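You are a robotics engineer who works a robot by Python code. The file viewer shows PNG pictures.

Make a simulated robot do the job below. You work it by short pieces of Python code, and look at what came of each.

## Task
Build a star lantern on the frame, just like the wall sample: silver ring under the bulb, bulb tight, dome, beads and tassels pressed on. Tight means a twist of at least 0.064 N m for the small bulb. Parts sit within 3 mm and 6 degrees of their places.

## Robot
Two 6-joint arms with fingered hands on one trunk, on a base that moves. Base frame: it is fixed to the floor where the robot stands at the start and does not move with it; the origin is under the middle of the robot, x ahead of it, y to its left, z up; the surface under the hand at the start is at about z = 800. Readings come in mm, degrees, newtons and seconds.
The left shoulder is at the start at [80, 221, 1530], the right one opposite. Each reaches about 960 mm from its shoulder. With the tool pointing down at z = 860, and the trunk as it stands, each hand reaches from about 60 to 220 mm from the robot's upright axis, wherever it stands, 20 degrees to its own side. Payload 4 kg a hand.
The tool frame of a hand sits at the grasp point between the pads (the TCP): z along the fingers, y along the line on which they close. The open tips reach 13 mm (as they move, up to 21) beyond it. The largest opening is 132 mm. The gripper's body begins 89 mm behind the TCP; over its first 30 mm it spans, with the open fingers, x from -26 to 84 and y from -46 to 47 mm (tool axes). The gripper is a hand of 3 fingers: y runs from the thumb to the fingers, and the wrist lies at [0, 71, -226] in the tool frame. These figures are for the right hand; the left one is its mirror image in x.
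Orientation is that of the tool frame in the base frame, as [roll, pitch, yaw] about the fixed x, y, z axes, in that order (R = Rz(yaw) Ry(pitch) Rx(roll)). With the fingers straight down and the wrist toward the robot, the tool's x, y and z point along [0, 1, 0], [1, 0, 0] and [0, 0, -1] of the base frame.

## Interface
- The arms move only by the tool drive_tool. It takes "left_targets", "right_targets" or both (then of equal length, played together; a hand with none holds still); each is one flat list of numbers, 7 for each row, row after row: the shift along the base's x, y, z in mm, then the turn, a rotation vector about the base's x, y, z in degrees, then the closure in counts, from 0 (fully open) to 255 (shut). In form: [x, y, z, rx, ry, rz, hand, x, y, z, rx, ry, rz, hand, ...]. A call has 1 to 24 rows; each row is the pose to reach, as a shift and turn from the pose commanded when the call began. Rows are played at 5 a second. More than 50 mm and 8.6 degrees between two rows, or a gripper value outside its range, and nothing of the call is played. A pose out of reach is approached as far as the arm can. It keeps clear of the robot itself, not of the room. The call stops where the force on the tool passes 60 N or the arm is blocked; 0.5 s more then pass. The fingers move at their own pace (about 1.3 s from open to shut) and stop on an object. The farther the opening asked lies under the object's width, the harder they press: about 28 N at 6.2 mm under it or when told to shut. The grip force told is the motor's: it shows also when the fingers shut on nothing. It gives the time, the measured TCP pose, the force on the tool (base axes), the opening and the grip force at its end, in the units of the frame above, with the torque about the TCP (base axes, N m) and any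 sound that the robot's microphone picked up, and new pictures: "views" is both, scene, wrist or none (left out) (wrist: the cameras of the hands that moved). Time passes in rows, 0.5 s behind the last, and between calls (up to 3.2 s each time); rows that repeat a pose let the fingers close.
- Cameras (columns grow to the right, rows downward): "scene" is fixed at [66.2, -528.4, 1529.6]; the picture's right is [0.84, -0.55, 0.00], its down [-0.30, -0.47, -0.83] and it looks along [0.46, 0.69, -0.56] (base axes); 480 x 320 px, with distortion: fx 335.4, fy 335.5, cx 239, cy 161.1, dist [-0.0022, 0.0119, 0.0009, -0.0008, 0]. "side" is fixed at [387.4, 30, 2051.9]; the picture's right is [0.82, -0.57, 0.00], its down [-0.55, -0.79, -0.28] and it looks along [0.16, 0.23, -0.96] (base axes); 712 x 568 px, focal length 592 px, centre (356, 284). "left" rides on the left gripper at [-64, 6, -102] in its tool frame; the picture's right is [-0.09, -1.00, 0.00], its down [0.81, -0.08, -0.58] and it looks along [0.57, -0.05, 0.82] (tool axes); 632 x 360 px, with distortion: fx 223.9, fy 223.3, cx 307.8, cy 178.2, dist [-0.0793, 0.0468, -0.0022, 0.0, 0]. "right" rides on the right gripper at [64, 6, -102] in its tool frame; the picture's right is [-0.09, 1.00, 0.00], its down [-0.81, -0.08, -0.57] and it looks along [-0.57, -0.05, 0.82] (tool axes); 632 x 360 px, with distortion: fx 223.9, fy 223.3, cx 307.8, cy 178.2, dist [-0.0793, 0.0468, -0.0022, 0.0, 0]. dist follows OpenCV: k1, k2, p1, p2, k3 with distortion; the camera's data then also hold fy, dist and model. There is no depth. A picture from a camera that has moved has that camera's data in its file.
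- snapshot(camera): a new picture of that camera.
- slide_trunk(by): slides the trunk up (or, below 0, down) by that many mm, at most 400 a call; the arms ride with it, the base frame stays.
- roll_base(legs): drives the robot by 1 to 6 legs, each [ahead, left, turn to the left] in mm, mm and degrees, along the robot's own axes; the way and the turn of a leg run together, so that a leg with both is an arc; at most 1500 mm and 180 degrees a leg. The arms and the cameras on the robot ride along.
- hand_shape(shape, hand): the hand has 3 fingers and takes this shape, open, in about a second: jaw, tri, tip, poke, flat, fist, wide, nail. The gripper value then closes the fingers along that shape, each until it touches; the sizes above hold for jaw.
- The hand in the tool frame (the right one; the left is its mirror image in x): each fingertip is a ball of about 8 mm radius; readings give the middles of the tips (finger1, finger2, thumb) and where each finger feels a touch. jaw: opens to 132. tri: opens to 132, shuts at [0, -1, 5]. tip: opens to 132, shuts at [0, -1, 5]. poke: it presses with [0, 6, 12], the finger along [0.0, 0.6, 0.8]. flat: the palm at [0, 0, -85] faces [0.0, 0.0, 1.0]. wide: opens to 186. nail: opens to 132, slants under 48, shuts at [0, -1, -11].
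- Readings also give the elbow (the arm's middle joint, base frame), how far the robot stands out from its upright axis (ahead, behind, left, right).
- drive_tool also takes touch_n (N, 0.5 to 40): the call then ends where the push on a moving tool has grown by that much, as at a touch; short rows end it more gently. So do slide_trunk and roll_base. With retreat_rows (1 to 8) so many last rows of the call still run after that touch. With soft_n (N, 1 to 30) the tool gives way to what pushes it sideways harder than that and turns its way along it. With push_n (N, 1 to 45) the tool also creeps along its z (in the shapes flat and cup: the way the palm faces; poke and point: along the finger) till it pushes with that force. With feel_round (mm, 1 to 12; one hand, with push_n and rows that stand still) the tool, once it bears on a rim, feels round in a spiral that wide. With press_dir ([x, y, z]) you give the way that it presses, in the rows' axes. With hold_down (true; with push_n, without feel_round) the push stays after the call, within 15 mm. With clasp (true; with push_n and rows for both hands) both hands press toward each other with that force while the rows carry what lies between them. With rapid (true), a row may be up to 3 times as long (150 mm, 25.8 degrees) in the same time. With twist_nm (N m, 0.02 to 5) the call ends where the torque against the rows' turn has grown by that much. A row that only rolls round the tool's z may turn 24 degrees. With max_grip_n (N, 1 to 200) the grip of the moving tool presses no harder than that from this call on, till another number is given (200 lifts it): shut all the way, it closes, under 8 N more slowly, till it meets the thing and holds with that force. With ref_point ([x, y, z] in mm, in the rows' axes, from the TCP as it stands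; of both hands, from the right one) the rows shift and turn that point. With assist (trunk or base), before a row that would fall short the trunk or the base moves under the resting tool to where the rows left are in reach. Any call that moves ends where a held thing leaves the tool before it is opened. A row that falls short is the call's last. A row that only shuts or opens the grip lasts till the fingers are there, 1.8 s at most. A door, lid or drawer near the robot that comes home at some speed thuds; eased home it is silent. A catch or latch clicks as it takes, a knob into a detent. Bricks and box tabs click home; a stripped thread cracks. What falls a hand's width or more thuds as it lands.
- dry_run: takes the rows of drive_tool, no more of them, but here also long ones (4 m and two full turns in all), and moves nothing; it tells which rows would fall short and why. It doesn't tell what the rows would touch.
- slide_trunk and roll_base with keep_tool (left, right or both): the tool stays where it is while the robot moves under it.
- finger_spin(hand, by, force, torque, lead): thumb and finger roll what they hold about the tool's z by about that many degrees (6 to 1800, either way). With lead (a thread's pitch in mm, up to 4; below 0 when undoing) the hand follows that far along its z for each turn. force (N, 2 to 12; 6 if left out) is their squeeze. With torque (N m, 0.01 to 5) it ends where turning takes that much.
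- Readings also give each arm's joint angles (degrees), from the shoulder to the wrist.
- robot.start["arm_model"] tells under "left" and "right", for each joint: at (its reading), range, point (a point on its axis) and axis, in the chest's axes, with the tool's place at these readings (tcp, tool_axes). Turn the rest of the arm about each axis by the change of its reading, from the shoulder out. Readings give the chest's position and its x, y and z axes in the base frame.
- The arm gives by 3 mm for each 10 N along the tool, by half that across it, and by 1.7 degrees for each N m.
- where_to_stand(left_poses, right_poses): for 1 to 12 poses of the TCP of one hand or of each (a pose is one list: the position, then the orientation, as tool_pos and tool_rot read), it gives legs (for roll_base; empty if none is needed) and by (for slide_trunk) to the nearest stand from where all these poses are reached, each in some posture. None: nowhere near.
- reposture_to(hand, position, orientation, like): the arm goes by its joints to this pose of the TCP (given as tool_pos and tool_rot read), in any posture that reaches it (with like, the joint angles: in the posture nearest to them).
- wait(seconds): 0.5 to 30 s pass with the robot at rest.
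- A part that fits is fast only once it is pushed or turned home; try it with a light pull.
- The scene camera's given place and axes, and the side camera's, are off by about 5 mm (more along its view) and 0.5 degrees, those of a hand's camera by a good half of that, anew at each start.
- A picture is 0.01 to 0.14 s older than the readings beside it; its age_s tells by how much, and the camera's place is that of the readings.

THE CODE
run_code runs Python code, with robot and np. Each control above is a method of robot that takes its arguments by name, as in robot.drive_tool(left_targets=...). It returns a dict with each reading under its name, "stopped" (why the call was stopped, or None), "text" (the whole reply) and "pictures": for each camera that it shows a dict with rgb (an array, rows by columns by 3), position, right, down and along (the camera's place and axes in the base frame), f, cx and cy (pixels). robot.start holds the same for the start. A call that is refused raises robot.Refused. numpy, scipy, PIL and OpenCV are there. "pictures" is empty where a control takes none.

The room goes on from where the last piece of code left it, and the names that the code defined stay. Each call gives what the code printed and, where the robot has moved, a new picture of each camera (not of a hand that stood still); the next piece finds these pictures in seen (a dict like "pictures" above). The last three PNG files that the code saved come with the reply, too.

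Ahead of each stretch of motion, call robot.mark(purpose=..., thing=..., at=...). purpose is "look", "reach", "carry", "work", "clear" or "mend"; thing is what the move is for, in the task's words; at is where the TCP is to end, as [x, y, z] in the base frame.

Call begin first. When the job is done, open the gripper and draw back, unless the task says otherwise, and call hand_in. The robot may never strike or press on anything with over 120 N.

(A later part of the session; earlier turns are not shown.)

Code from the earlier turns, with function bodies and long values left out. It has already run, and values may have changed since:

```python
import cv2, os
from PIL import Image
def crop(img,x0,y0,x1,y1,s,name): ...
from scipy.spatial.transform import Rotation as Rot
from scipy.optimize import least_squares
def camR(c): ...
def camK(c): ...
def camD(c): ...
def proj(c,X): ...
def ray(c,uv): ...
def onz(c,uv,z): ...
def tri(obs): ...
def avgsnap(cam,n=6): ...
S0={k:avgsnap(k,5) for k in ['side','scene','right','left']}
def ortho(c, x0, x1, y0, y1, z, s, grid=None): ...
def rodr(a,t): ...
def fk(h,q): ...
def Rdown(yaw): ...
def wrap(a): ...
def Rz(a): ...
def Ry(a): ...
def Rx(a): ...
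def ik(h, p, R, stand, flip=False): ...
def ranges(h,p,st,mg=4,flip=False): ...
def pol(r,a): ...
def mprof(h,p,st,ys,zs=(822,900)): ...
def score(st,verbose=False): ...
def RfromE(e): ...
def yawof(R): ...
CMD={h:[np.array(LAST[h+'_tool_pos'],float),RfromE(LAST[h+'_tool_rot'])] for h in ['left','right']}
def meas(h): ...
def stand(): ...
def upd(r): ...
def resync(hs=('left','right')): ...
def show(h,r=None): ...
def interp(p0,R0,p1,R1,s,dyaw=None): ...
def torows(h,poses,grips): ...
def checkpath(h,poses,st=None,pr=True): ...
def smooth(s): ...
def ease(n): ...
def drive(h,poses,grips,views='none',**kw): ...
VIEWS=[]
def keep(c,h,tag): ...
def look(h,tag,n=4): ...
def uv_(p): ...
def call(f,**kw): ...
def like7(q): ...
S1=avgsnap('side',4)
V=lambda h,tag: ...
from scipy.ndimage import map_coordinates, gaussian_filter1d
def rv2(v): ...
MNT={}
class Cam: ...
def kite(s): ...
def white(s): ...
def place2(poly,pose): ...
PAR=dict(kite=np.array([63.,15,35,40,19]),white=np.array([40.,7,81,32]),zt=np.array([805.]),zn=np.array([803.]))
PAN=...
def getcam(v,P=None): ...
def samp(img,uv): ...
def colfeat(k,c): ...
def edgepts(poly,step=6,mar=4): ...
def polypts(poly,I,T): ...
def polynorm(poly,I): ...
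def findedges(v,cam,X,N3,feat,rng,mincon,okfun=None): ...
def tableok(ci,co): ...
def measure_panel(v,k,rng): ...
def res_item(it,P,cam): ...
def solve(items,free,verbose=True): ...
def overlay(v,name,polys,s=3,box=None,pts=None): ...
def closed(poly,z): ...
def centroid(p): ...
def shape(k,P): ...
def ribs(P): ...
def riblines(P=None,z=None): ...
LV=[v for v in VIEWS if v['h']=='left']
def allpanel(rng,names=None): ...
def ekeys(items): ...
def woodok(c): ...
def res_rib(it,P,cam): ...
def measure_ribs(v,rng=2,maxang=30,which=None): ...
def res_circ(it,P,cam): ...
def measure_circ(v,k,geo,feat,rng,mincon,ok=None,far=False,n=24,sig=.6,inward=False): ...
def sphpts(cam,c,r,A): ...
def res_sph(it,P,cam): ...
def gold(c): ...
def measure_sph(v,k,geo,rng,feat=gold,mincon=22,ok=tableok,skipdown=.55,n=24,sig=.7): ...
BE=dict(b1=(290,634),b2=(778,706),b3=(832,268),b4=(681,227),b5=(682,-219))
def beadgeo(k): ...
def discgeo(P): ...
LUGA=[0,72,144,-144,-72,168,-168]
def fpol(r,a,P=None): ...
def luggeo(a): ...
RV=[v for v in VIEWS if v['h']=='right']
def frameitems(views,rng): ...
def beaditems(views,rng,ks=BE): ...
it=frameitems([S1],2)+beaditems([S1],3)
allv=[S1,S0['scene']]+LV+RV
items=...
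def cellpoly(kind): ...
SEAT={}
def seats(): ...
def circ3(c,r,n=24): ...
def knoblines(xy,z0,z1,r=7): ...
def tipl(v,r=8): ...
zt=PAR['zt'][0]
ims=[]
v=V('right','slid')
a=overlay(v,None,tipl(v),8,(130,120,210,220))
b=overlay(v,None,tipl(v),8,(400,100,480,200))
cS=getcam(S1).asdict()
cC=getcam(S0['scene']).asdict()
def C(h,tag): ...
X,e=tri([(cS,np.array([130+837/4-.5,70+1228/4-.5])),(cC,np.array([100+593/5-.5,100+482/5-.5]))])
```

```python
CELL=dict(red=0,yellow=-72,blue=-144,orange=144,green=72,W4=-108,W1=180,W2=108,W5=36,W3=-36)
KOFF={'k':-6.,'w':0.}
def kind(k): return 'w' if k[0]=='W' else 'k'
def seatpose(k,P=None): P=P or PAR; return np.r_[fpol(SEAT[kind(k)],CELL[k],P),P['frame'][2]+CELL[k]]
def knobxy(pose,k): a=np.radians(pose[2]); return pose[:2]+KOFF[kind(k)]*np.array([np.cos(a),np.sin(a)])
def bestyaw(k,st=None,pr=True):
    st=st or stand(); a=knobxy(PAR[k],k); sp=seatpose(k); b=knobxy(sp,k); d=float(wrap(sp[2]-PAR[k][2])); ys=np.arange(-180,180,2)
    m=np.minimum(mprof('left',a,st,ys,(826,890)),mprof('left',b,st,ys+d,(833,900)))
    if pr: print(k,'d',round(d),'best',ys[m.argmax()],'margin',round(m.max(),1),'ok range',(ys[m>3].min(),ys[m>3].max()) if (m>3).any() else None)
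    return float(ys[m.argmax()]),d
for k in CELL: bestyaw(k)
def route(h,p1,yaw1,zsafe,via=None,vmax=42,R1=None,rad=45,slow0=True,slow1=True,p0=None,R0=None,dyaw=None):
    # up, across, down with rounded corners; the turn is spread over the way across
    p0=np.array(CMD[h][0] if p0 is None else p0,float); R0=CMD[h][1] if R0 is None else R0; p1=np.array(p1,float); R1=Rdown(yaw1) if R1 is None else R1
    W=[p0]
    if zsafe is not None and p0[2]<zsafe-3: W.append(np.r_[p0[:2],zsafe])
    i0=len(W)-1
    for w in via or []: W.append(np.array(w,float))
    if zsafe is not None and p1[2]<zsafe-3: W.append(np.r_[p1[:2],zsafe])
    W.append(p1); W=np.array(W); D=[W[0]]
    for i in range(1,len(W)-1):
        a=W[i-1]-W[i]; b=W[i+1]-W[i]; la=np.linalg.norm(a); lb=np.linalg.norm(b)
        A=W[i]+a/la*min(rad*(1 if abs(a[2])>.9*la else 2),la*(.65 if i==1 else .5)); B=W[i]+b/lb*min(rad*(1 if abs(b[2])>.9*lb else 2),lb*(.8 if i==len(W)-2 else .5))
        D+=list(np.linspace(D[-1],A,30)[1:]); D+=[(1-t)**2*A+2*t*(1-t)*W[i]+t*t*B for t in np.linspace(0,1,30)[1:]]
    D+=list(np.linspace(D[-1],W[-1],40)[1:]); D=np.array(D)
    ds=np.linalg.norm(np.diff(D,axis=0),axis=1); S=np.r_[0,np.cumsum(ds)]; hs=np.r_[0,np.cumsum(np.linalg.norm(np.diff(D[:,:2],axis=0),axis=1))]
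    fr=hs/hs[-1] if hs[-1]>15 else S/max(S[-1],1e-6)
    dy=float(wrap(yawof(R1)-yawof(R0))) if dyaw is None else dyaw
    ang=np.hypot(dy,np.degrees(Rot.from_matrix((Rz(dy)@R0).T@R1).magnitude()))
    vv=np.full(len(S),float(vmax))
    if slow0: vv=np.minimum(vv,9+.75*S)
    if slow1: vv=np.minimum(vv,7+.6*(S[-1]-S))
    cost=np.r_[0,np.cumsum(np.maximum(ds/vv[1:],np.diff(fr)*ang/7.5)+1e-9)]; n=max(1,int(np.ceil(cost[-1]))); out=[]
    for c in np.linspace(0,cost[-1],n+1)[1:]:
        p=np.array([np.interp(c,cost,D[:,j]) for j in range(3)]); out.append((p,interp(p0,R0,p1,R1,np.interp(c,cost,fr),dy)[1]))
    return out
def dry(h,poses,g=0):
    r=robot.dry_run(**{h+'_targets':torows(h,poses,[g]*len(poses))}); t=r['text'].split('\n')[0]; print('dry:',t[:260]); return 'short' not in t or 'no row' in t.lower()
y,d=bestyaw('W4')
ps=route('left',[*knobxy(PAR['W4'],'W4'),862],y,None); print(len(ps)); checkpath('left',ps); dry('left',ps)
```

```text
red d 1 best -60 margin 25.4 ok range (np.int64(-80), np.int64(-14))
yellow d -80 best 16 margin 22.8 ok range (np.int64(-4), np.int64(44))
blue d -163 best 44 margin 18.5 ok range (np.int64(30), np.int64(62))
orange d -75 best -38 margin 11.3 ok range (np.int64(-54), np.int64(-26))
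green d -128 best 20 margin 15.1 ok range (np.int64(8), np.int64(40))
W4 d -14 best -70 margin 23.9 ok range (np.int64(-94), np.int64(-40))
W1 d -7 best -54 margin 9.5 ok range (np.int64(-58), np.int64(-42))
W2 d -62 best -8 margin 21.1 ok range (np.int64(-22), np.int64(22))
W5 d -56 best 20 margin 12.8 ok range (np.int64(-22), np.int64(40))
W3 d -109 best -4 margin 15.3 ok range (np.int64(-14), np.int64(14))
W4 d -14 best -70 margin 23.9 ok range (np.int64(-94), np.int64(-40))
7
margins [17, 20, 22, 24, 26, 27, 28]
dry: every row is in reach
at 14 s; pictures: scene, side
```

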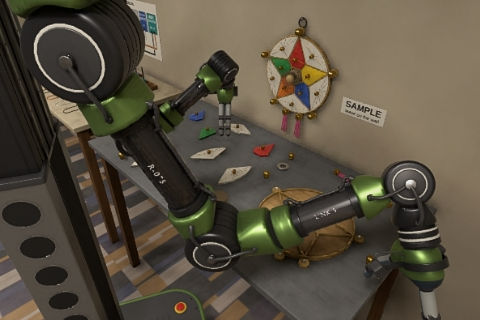

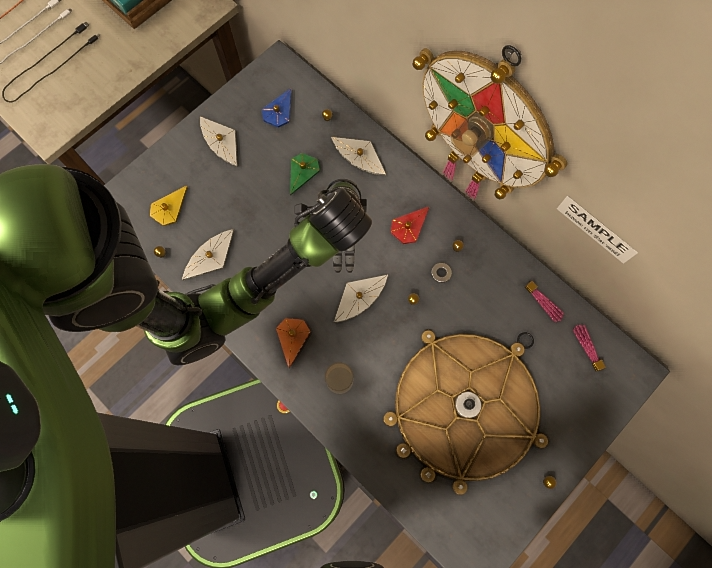

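```python
kx=knobxy(PAR['W4'],'W4'); YW=-66
robot.mark(purpose='reach',thing='white panel',at=[float(kx[0]),float(kx[1]),826])
ps=route('left',[*kx,856],YW,None)
r=drive('left',ps,list(np.minimum(200,np.arange(1,len(ps)+1)*40)))
print(r['left_fingertips'])
v=look('left','W4h')
overlay(v,'a.png',[closed(place2(shape('W4',PAR),PAR['W4']),PAR['zt'][0])]+knoblines(kx,zt,zt+14,6.5)+tipl(v),3)
```

```text
t 17.0 stop: None | left pos [592.6, 301.6, 855.6] rot [179.8, -0.2, -66.1] meas-cmd [ 0.8 -1.4 -0.4] [-0.26  0.1  -0.1 ] F [0.1, -0.1, -0.5] T [0.01, -0.01, 0.02] w 28.2 gf 0.0 q [-5.8, -14.4, 0.0, 118.2, -27.7, -74.9, -134.7] chest 1411.7
   extra {"left joints allow a turn about the tool's z of": [30.0, -60.0]}
[[-12.1, 21.4, 4.9], [11.8, 21.9, 5.3], [-0.3, -22.8, 3.6]]
at 17 s; pictures: scene, left, side, a.png
```

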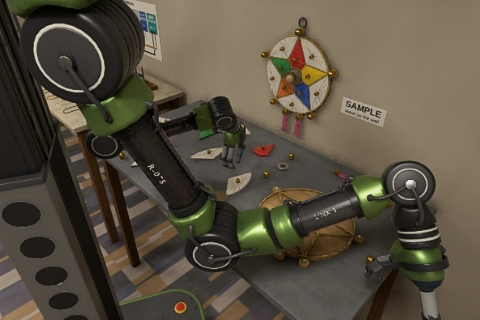

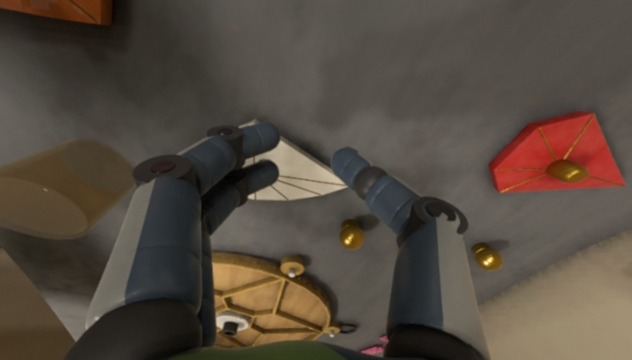

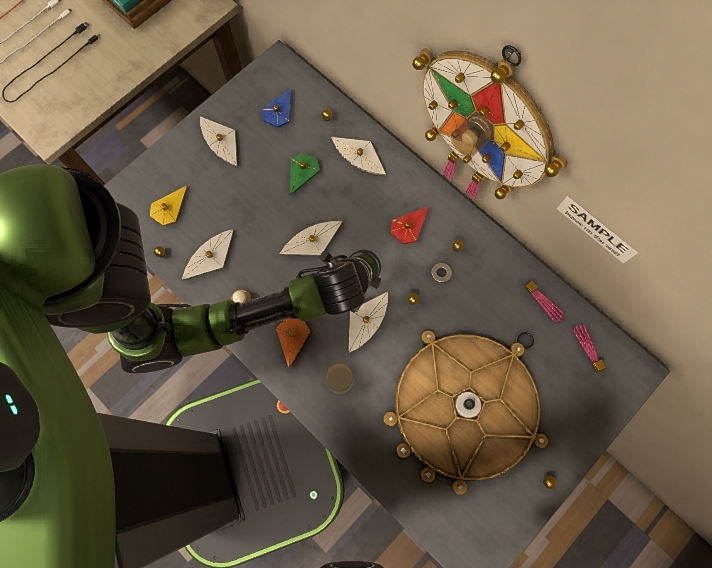

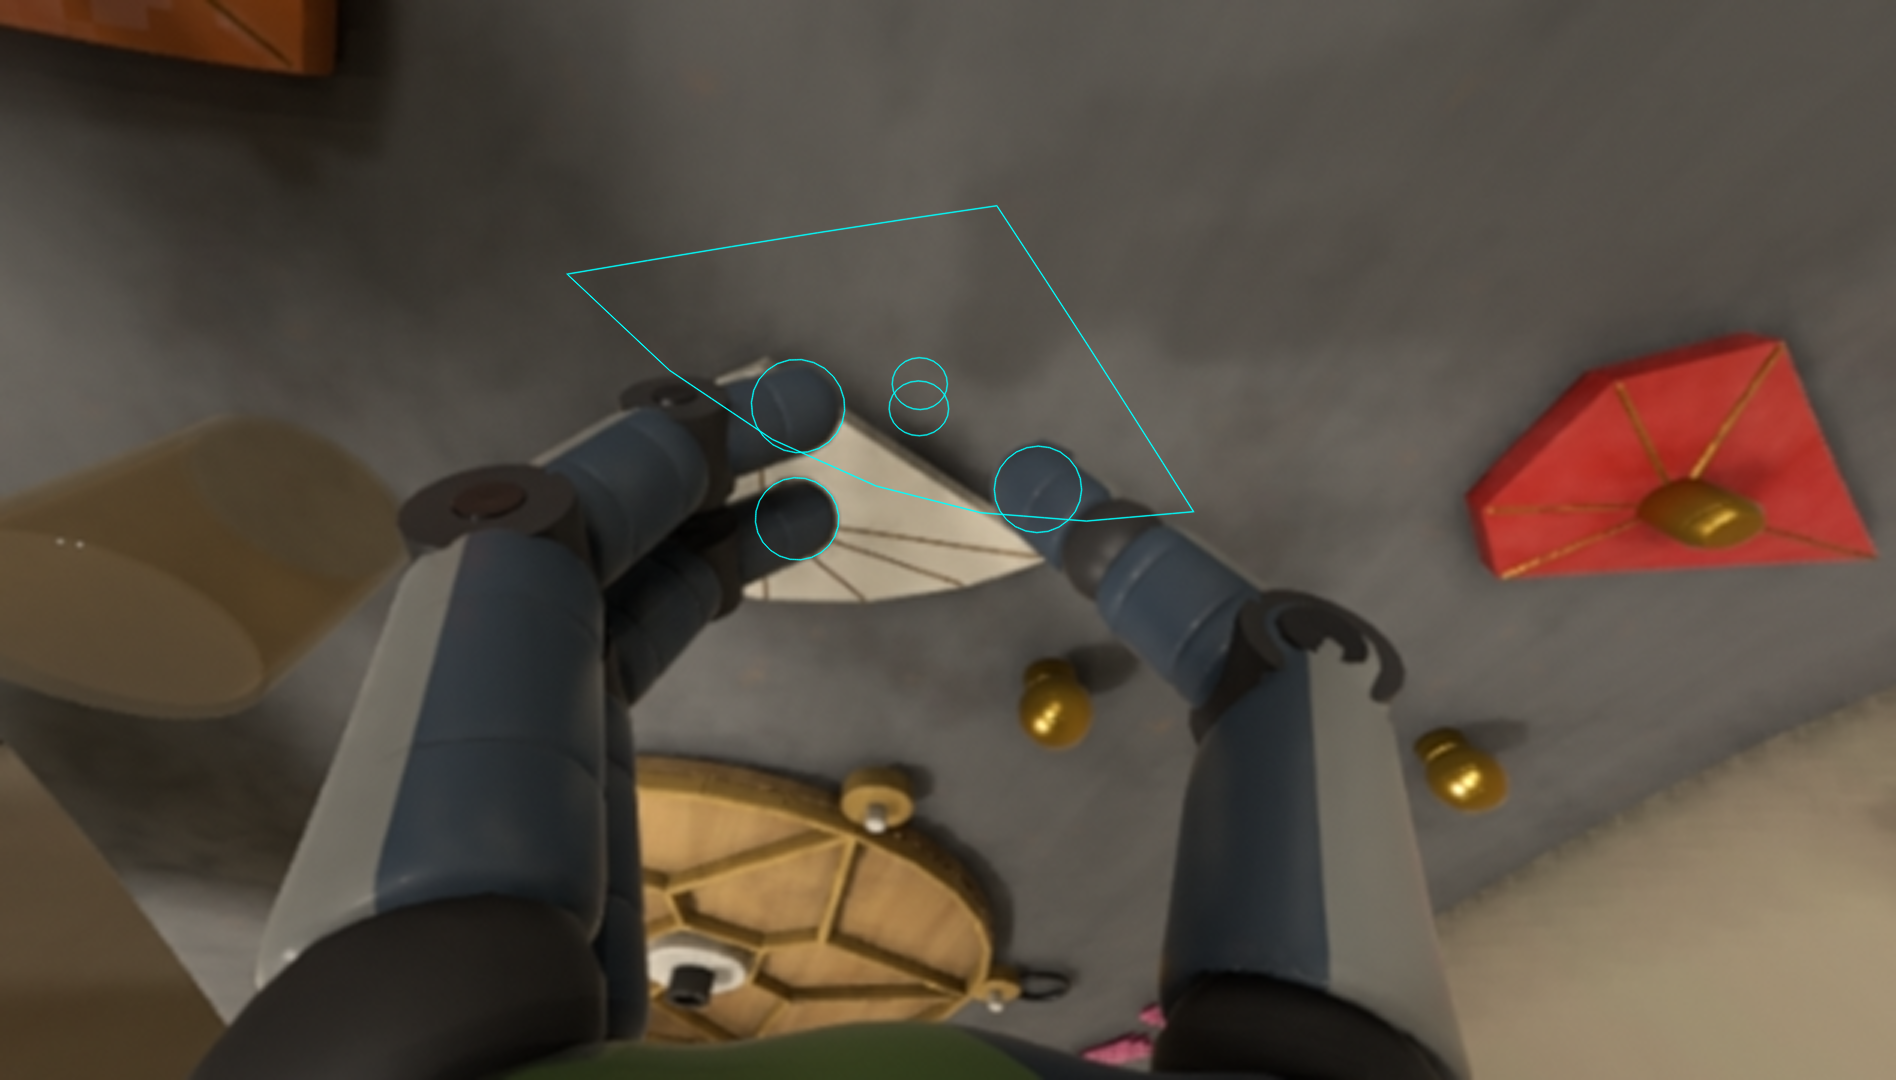

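```python
print(r['text'])
S2=avgsnap('side',4);S2['h']='side';S2['tag']='s2'
old=PAR['W4'].copy()
def coarse_panel(v,k,guess,dxy=14,dth=14,z=None):
    cam=getcam(v); img=v['rgb'].astype(float); F=colfeat(k,img); poly=shape(k,PAR); I,T=edgepts(poly,8); X=polypts(poly,I,T); N=polynorm(poly,I); z=z or PAR['zt'][0]; best=(-1e9,None)
    for th in np.arange(-dth,dth+.1,2):
        Rm=Rz(guess[2]+th)[:2,:2]; Xi=(X-2.5*N)@Rm.T; Xo=(X+2.5*N)@Rm.T
        g=np.arange(-dxy,dxy+.1,2); G=np.array(np.meshgrid(g,g)).reshape(2,-1).T+guess[:2]
        def s_(Q):
            Q=(Q[None]+G[:,None]).reshape(-1,2); u=cam.proj(np.c_[Q,np.full(len(Q),z)]); return map_coordinates(F,[u[:,1],u[:,0]],order=1,mode='nearest').reshape(len(G),-1)
        sc=np.clip(s_(Xi)-s_(Xo),-20,70).mean(1); j=sc.argmax()
        if sc[j]>best[0]: best=(sc[j],np.r_[G[j],guess[2]+th])
    return best
g=onz(cS,[[369,320]],815)[0]; sc,pose=coarse_panel(S2,'W4',np.r_[g[:2],-92],14,20); print(sc,pose); PAR['W4']=pose
for rng in (3,2):
    it=[m for m in [measure_panel(S2,'W4',rng),measure_panel(v,'W4',rng+2),measure_panel(v,'red',rng+1),measure_panel(v,'orange',rng+1)] if m]+frameitems([v],2)+beaditems([v],2,['b3','b4'])
    solve(it,['W4','e_leftW4h'],rng==2)
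print('moved',PAR['W4']-old)
overlay(v,'a.png',[closed(place2(shape(k,PAR),PAR[k]),PAR['zt'][0]) for k in ['W4','red','orange']]+knoblines(knobxy(PAR['red'],'red'),zt,zt+14,6.5)+riblines(),3)
overlay(S2,'b.png',[closed(place2(shape(k,PAR),PAR[k]),PAR['zt'][0]) for k in PAN]+riblines(),3,(130,70,620,510))
```

```text
t: 17.0
left_tool_pos: [592.6, 301.6, 855.6]
left_tool_rot: [179.8, -0.2, -66.1]
left_wrist_force: [0.1, -0.1, -0.5]
left_ft_torque: [0.01, -0.01, 0.02]
left_grip_width: 28.2
left_grasp_force: 0.0
left_shape: tri
left_fingertips: [[-12.1, 21.4, 4.9], [11.8, 21.9, 5.3], [-0.3, -22.8, 3.6]]
left_joint angles: [-5.8, -14.4, 0.0, 118.2, -27.7, -74.9, -134.7]
left_elbow: [210.4, 399.5, 1040.6]
right_tool_pos: [510.3, -384.3, 969.4]
right_tool_rot: [179.9, -0.3, 164.6]
right_wrist_force: [-0.8, 0.7, 0.6]
right_ft_torque: [0.02, -0.01, 0.0]
right_grip_width: 131.6
right_grasp_force: 0.0
right_shape: jaw
right_fingertips: [[11.2, 74.4, 5.0], [-11.5, 74.9, 4.7], [0.0, -75.3, 3.5]]
right_joint angles: [19.8, 17.6, 0.0, 101.4, -38.0, -100.7, -123.1]
right_elbow: [265.9, -133.3, 1065.1]
left joints allow a turn about the tool's z of: [30.0, -60.0]
trunk travel left (down, up): [-663.0, 177.0]
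robot x, y, heading: [124.9, 186.3, -15.1]
stands out: [576.0, 290.0, 307.0, 536.0]
chest position: [128.4, 184.0, 1411.7]
chest axes: [[0.9654, -0.2607, -0.0019], [0.2607, 0.9654, 0.0004], [0.0017, -0.0009, 1.0]]
35.894396328363484 [567.98321251 248.09820081 -72.        ]
W4 [572.93 250.14 -67.16] +- [0.27 0.2  0.24]
e_leftW4h [-0.09  0.93  0.27  0.03 -0.12  0.03] +- [0.27 0.25 0.26 0.04 0.06 0.04]
rms 0.58032189053777 173
moved [-18.85749383 -52.85208767  15.65403586]
at 17 s; pictures: a.png, b.png
```

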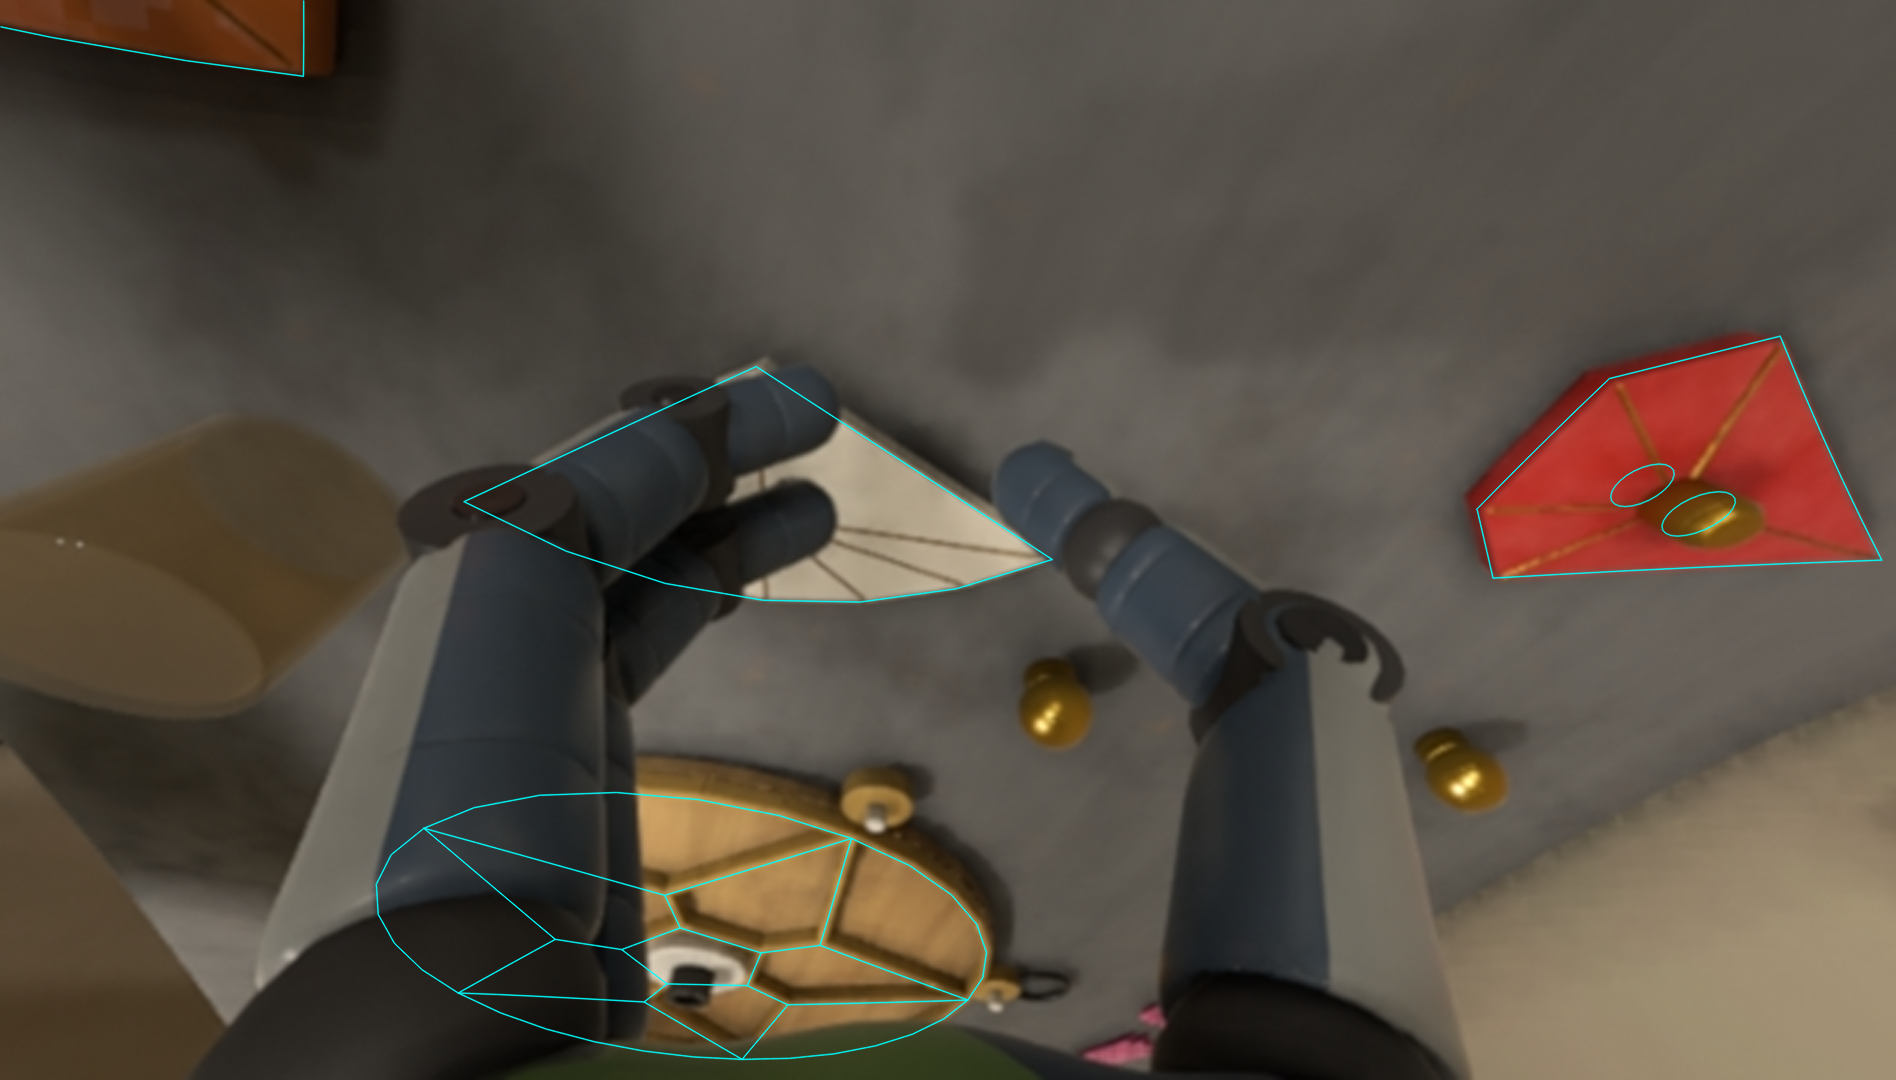

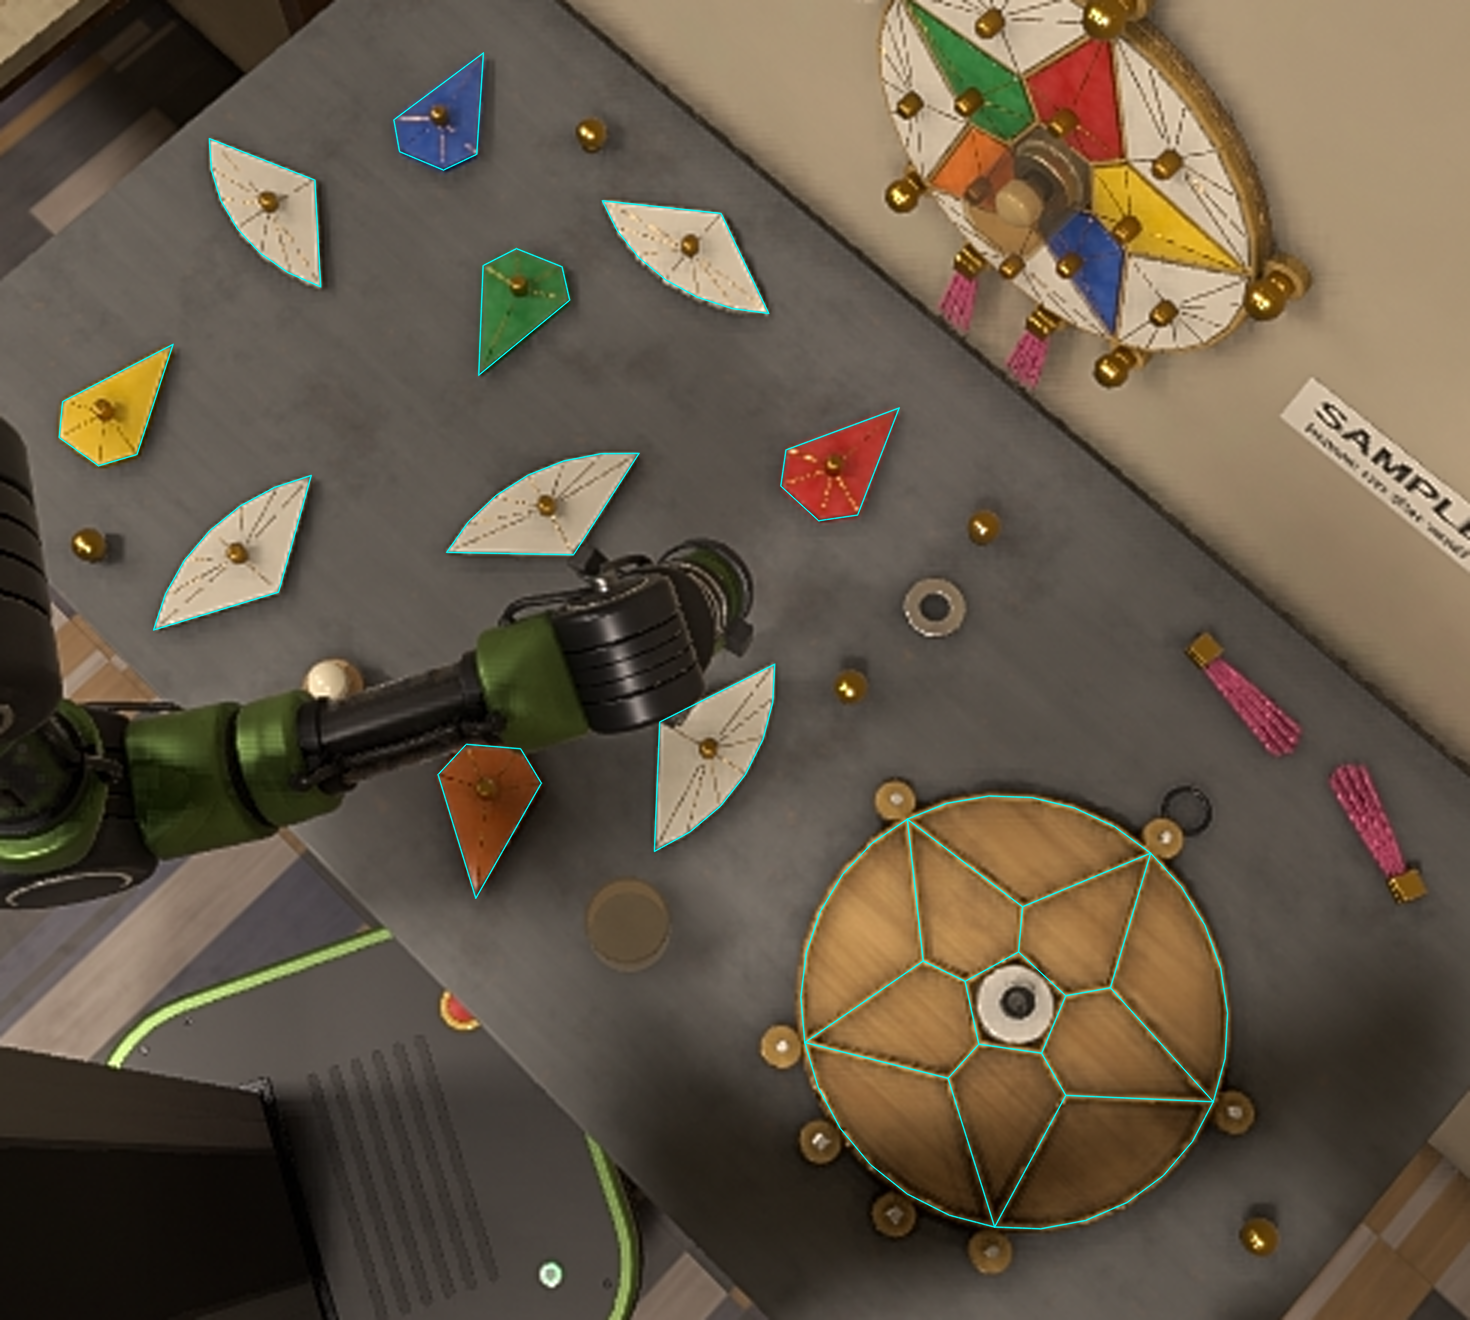

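```python
def knob_blob(v,k,xy,zc=None,half=17):
    cam=getcam(v); zc=zc or PAR['zt'][0]+7; H,W=v['rgb'].shape[:2]; u=cam.proj([*xy,zc])[0]
    if (np.r_[xy,zc]-cam.p)@cam.R[2]<20 or not(8<u[0]<W-9 and 8<u[1]<H-9): return None
    # patch on a plane through the knob, square to the view
    w=np.r_[xy,zc]-cam.p; w/=np.linalg.norm(w); a=np.cross(w,[1,0,0.]);a/=np.linalg.norm(a);b=np.cross(w,a); g=np.arange(-half,half+.01,.25); A,B=np.meshgrid(g,g)
    X=np.r_[xy,zc]+A[...,None]*a+B[...,None]*b; uv=cam.proj(X.reshape(-1,3)).reshape(len(g),len(g),2); im=samp(v['rgb'].astype(float),uv)
    r_,g_,b_=im[...,0],im[...,1],im[...,2]
    if k[0]=='W': f=-b_
    elif k=='red': f=g_/(r_+8)-.5*r_/np.median(r_)
    elif k=='orange': f=g_/(r_+8)-.5*r_/np.median(r_)
    elif k=='yellow': f=-(r_+g_)
    elif k=='green': f=(r_-g_)/(r_+g_+8)
    else: f=(r_-b_)/(r_+b_+8)
    bg=np.median(f); cen=(A**2+B**2<11**2); fg=np.percentile(f[cen],80); m=(f>(bg+fg)/2).astype(np.uint8)
    m=cv2.morphologyEx(m,cv2.MORPH_CLOSE,cv2.getStructuringElement(cv2.MORPH_ELLIPSE,(5,5))); m=cv2.morphologyEx(m,cv2.MORPH_OPEN,cv2.getStructuringElement(cv2.MORPH_ELLIPSE,(21,21)))
    n,lab,stt,cs=cv2.connectedComponentsWithStats(m)
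    if n<2: return None
    j=1+np.argmin(np.linalg.norm(cs[1:]-len(g)/2,axis=1)); pts=cv2.convexHull(np.argwhere(lab==j)[:,::-1].astype(np.int32)); M=cv2.moments(pts); area=M['m00']/16
    c=np.array([M['m10'],M['m01']])/M['m00']*.25-half; Xc=np.r_[xy,zc]+c[0]*a+c[1]*b
    vis=np.clip(im,0,255).astype(np.uint8).copy(); cv2.polylines(vis,[pts],True,(0,255,255),1)
    return dict(uv=cam.proj(Xc)[0],area=area,vis=vis,X=Xc,cam=cam,tilt=np.degrees(np.arccos(-w[2])))
rows=[];KN={}
for k in PAN:
    obs=[];vis=[]
    for vv in ([S2] if k=='W4' else [S0['side'],S0['scene']]+[x for x in VIEWS if x['h']=='left']):
        b=knob_blob(vv,k,PAR[k][:2]-(0 if k[0]=='W' else 3)*np.array([np.cos(np.radians(PAR[k][2])),np.sin(np.radians(PAR[k][2]))]))
        if b and 90<b['area']<300:
            q=onz(b['cam'].asdict(),b['uv'],PAR['zt'][0]+7)[0]; loc=Rz(-PAR[k][2])[:2,:2]@(q[:2]-PAR[k][:2]); obs.append((vv['h']+vv['tag'],np.round(loc,1).tolist(),round(b['area']),round(b['tilt']))); vis.append(b['vis'])
    print(k,obs); vis+=[np.zeros((137,137,3),np.uint8)]*(7-len(vis)); rows.append(np.vstack(vis[:7]))
Image.fromarray(np.hstack(rows)).save('a.png')
```

```text
red [('sides0', [-0.8, 1.0], 170, 23), ('leftready', [1.8, -0.7], 204, 48), ('leftrolled', [-0.4, -1.7], 198, 30), ('leftslid', [0.0, -2.1], 208, 40), ('leftW4h', [5.5, -0.9], 210, 56)]
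yellow [('sides0', [-2.9, -1.5], 287, 29), ('leftstart', [-1.7, -1.7], 182, 28)]
blue [('sides0', [-1.8, 3.2], 177, 34), ('leftstart', [-1.0, 1.1], 163, 31), ('leftready', [4.3, 4.4], 174, 56)]
orange [('sides0', [-8.4, 2.3], 226, 13), ('leftready', [-8.0, 3.9], 204, 11)]
green [('sides0', [-10.7, -3.4], 192, 28), ('leftstart', [-9.2, 1.2], 182, 17), ('leftready', [-18.3, -1.8], 271, 47), ('leftrolled', [-11.0, -1.6], 208, 31)]
W1 [('sides0', [-1.6, 0.4], 189, 29), ('leftrolled', [-2.0, 0.8], 207, 36), ('leftslid', [-1.6, 0.9], 212, 47)]
W2 [('sides0', [-1.8, -0.2], 208, 33), ('scenec0', [-2.7, -2.4], 194, 63), ('leftstart', [-2.0, 0.2], 196, 25)]
W3 [('sides0', [-1.5, -1.0], 194, 21), ('scenec0', [-0.6, -0.8], 188, 58), ('leftready', [-1.1, -0.7], 204, 34), ('leftrolled', [-1.6, -3.2], 245, 7), ('leftslid', [-1.9, -2.9], 242, 11)]
W4 [('sides2', [-1.2, 0.9], 172, 13)]
W5 [('sides0', [-1.9, -1.1], 184, 24), ('scenec0', [-1.1, -1.4], 189, 58)]
at 17 s; pictures: a.png
```

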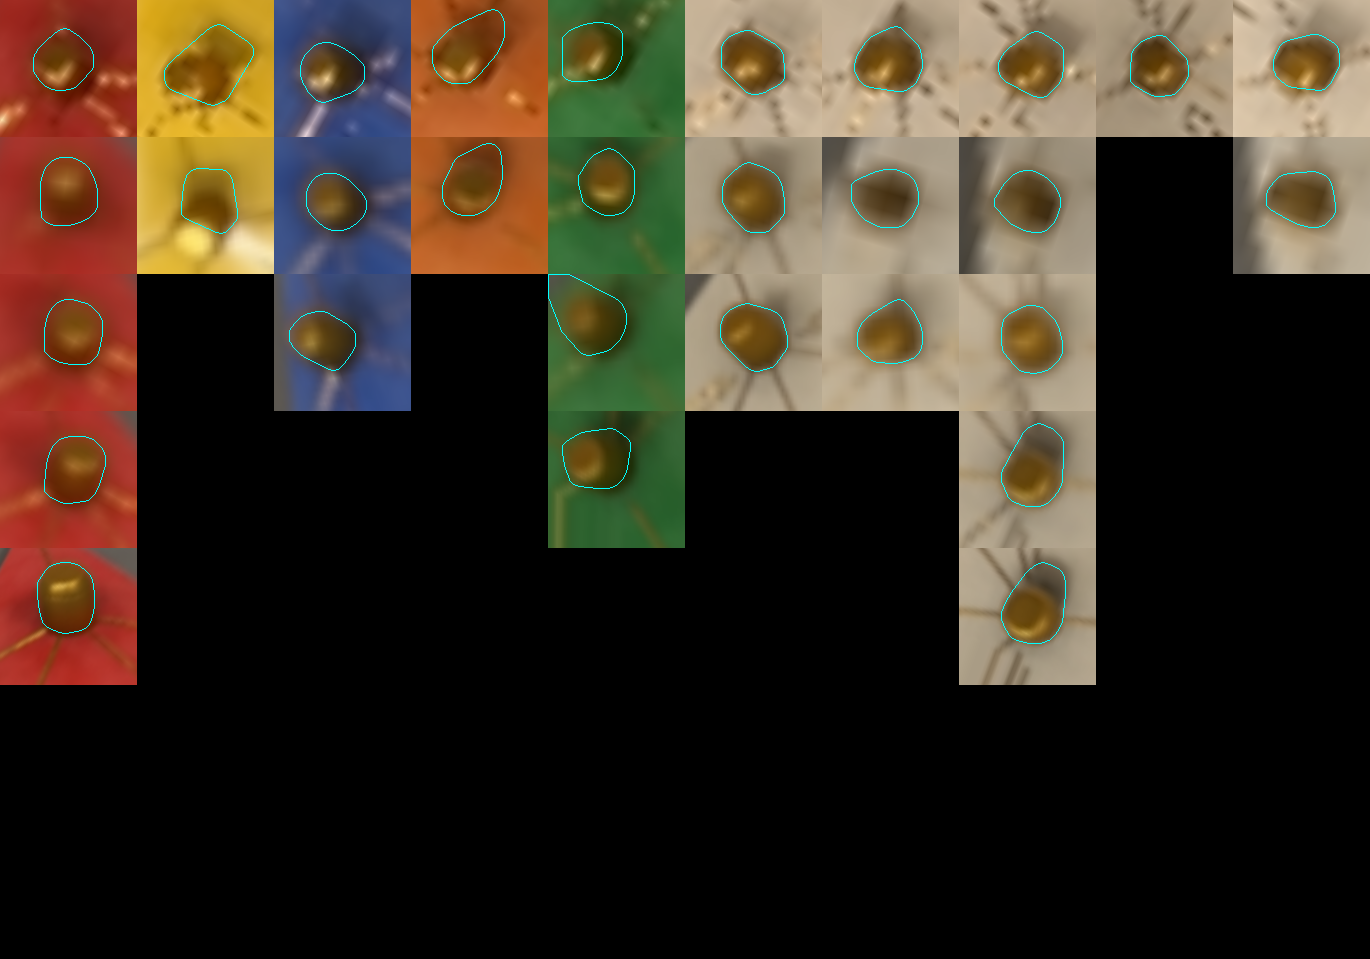

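```python
good={'red':['sides0','leftready','leftrolled','leftslid','leftW4h'],'blue':['sides0','leftstart','leftready'],'green':['sides0','leftstart','leftrolled'],'W1':['sides0','leftrolled','leftslid'],'W2':['sides0','scenec0','leftstart'],'W3':['sides0','scenec0','leftready'],'W5':['sides0','scenec0']}
for kd in 'kw':
    O=[]
    for k in good:
        if kind(k)!=kd: continue
        for vv in [S0['side'],S0['scene']]+[x for x in VIEWS if x['h']=='left']:
            if vv['h']+vv['tag'] in good[k]:
                b=knob_blob(vv,k,PAR[k][:2]-(0 if kd=='w' else 3)*np.array([np.cos(np.radians(PAR[k][2])),np.sin(np.radians(PAR[k][2]))])); O.append((k,b))
    def f(x):
        r=[]
        for k,b in O:
            X=np.r_[place2(np.array([[x[0],0]]),PAR[k])[0],x[1]]; d=b['X']-b['cam'].p; d/=np.linalg.norm(d); r+=list(np.cross(X-b['X'],d))
        return r
    s=least_squares(f,[0,817.]); print(kd,s.x,s.x[1]-PAR['zt'][0],np.std(s.fun))
crop(v['rgb'],480,100,632,200,9,'a.png')
crop(V('left','rolled')['rgb'],420,0,540,70,10,'b.png')
```

```text
k [ -6.01107678 824.80506992] 15.149099756831902 0.6256491719201754
w [ -1.77732135 817.23099087] 7.575020704482881 0.3722798464296605
at 17 s; pictures: a.png, b.png
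```

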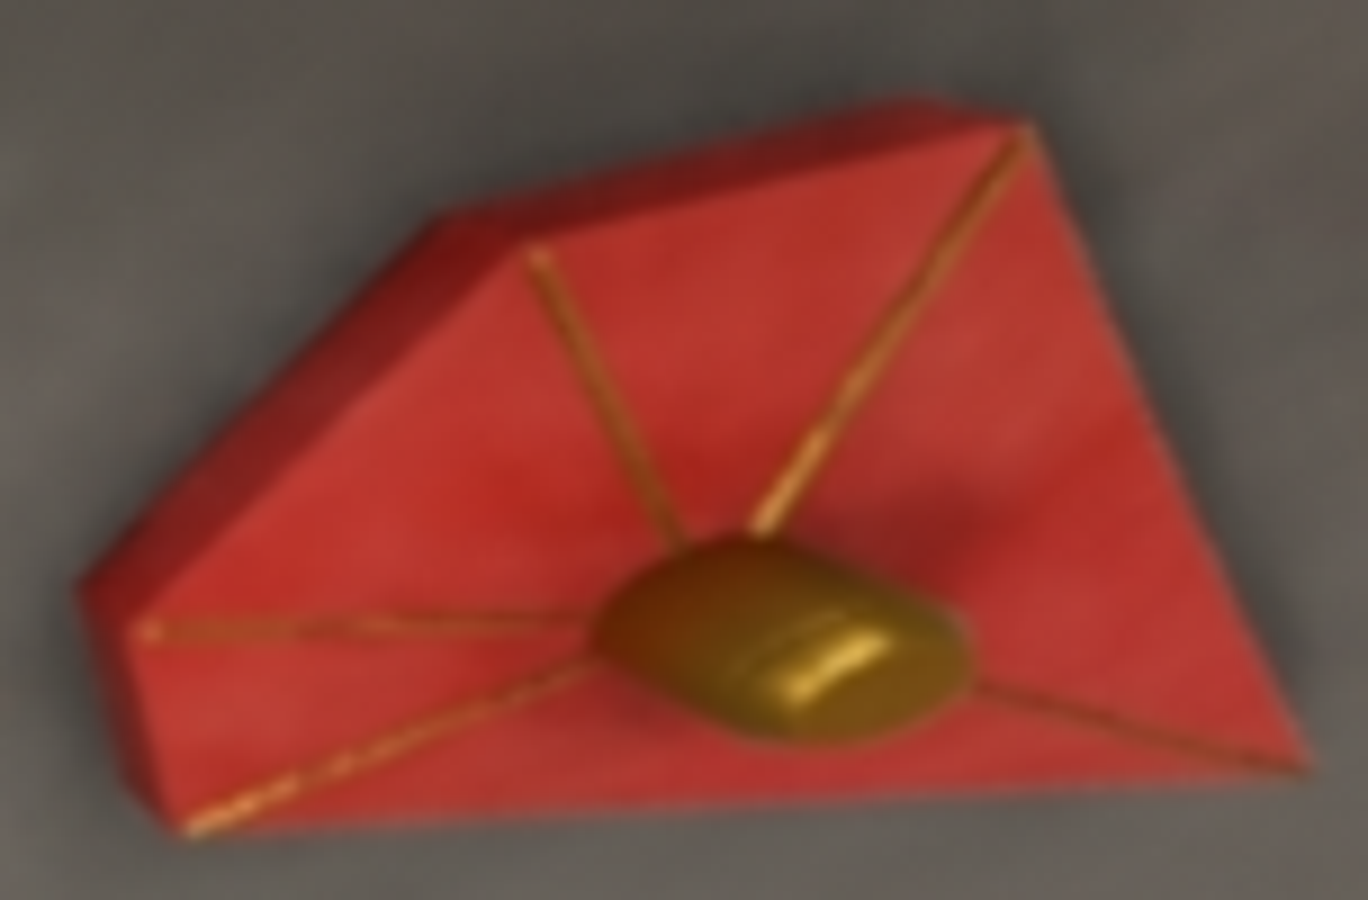

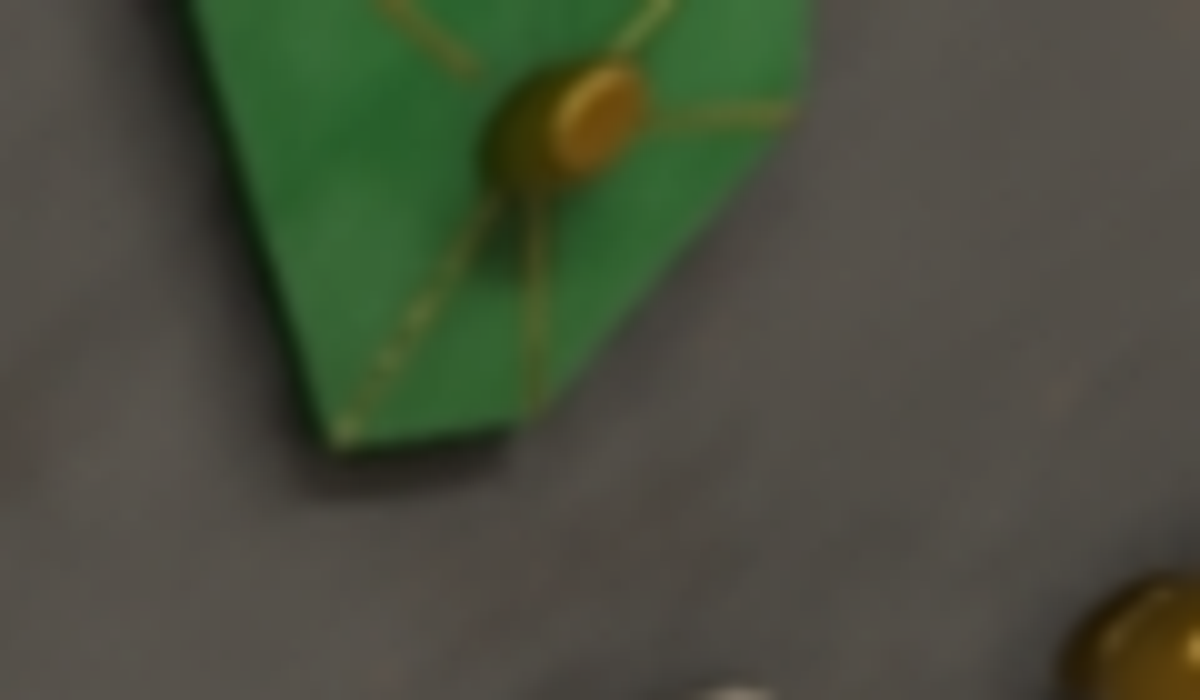

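```python
KOFF={'k':-6.,'w':-1.8}; GO=np.array([0,2.5,0.])
def toolof(v,P=None):
    P=P or PAR; e=P.get('e_'+v['h']+v['tag'],np.zeros(6)); tR=rv2(e[3:])@(MNT[v['h']][1].T@camR(v)).T
    return np.array(v['position'])+e[:3]-tR@MNT[v['h']][0],tR
def tipl(v,r=8):
    cam=getcam(v); tp,tR=toolof(v); return [sphpts(cam,tp+tR@np.array(t),r,np.linspace(0,2*np.pi,25))[0] for t in v['tips']]
def aim(v,p,R):
    # pose to command so that the tool as seen in v ends at (p,R)
    tp,tR=toolof(v); h=v['h']; return CMD[h][0]+(np.array(p)-tp), R@tR.T@CMD[h][1]
def line(h,p,R,step=10,p0=None,R0=None):
    p0=CMD[h][0] if p0 is None else p0; R0=CMD[h][1] if R0 is None else R0
    n=max(1,int(np.ceil(max(np.linalg.norm(p-p0)/step,np.degrees(Rot.from_matrix(R@R0.T).magnitude())/6)))); return [interp(p0,R0,p,R,s) for s in np.arange(1,n+1)/n]
YW,d=bestyaw('W4'); YW=-66
kx=knobxy(PAR['W4'],'W4'); tgt=np.r_[kx,846]-Rdown(YW)@GO
robot.mark(purpose='reach',thing='white panel',at=[float(tgt[0]),float(tgt[1]),824.])
p,R=aim(v,tgt,Rdown(YW)); ps=route('left',p,None,None,R1=R); checkpath('left',ps)
r=drive('left',ps,204); print(r['left_fingertips'])
v=look('left','W4h2')
for rng in (3,2):
    it=[m for m in [measure_panel(S2,'W4',2),measure_panel(v,'W4',rng+2),measure_panel(v,'red',rng+1)] if m]+frameitems([v],2)+beaditems([v],2,['b3','b4'])
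    solve(it,['W4','e_leftW4h2'],rng==2)
kx=knobxy(PAR['W4'],'W4'); tp,tR=toolof(v); print('knob in tool',tR.T@(np.r_[kx,819]-tp))
overlay(v,'a.png',[closed(place2(shape('W4',PAR),PAR['W4']),PAR['zt'][0])]+knoblines(kx,zt,zt+15,7)+tipl(v)+riblines(),3)
```

```text
W4 d -30 best -60 margin 26.0 ok range (np.int64(-102), np.int64(-24))
margins [30, 31, 31, 32]
t 18.3 stop: None | left pos [574.8, 253.2, 845.8] rot [-179.8, 0.2, -66.0] meas-cmd [0.7 0.4 0.5] [ 0.04 -0.03 -0.08] F [0.2, 0.4, 0.2] T [0.05, 0.01, 0.01] w 26.7 gf 0.1 q [-16.5, -13.6, 0.0, 115.7, -33.0, -78.6, -124.7] chest 1411.7
   extra {"left joints allow a turn about the tool's z of": [40.0, -50.0]}
[[-12.1, 21.4, 4.9], [11.8, 21.9, 5.3], [0.5, -22.3, 3.9]]
W4 [573.7  250.43 -67.13] +- [0.24 0.2  0.13]
e_leftW4h2 [-0.02 -0.05  0.84 -0.1   0.06  0.01] +- [0.31 0.26 0.29 0.05 0.06 0.05]
rms 0.5295552643499657 152
knob in tool [ 0.88674702  2.60361249 27.56500774]
at 18 s; pictures: scene, left, side, a.png
```

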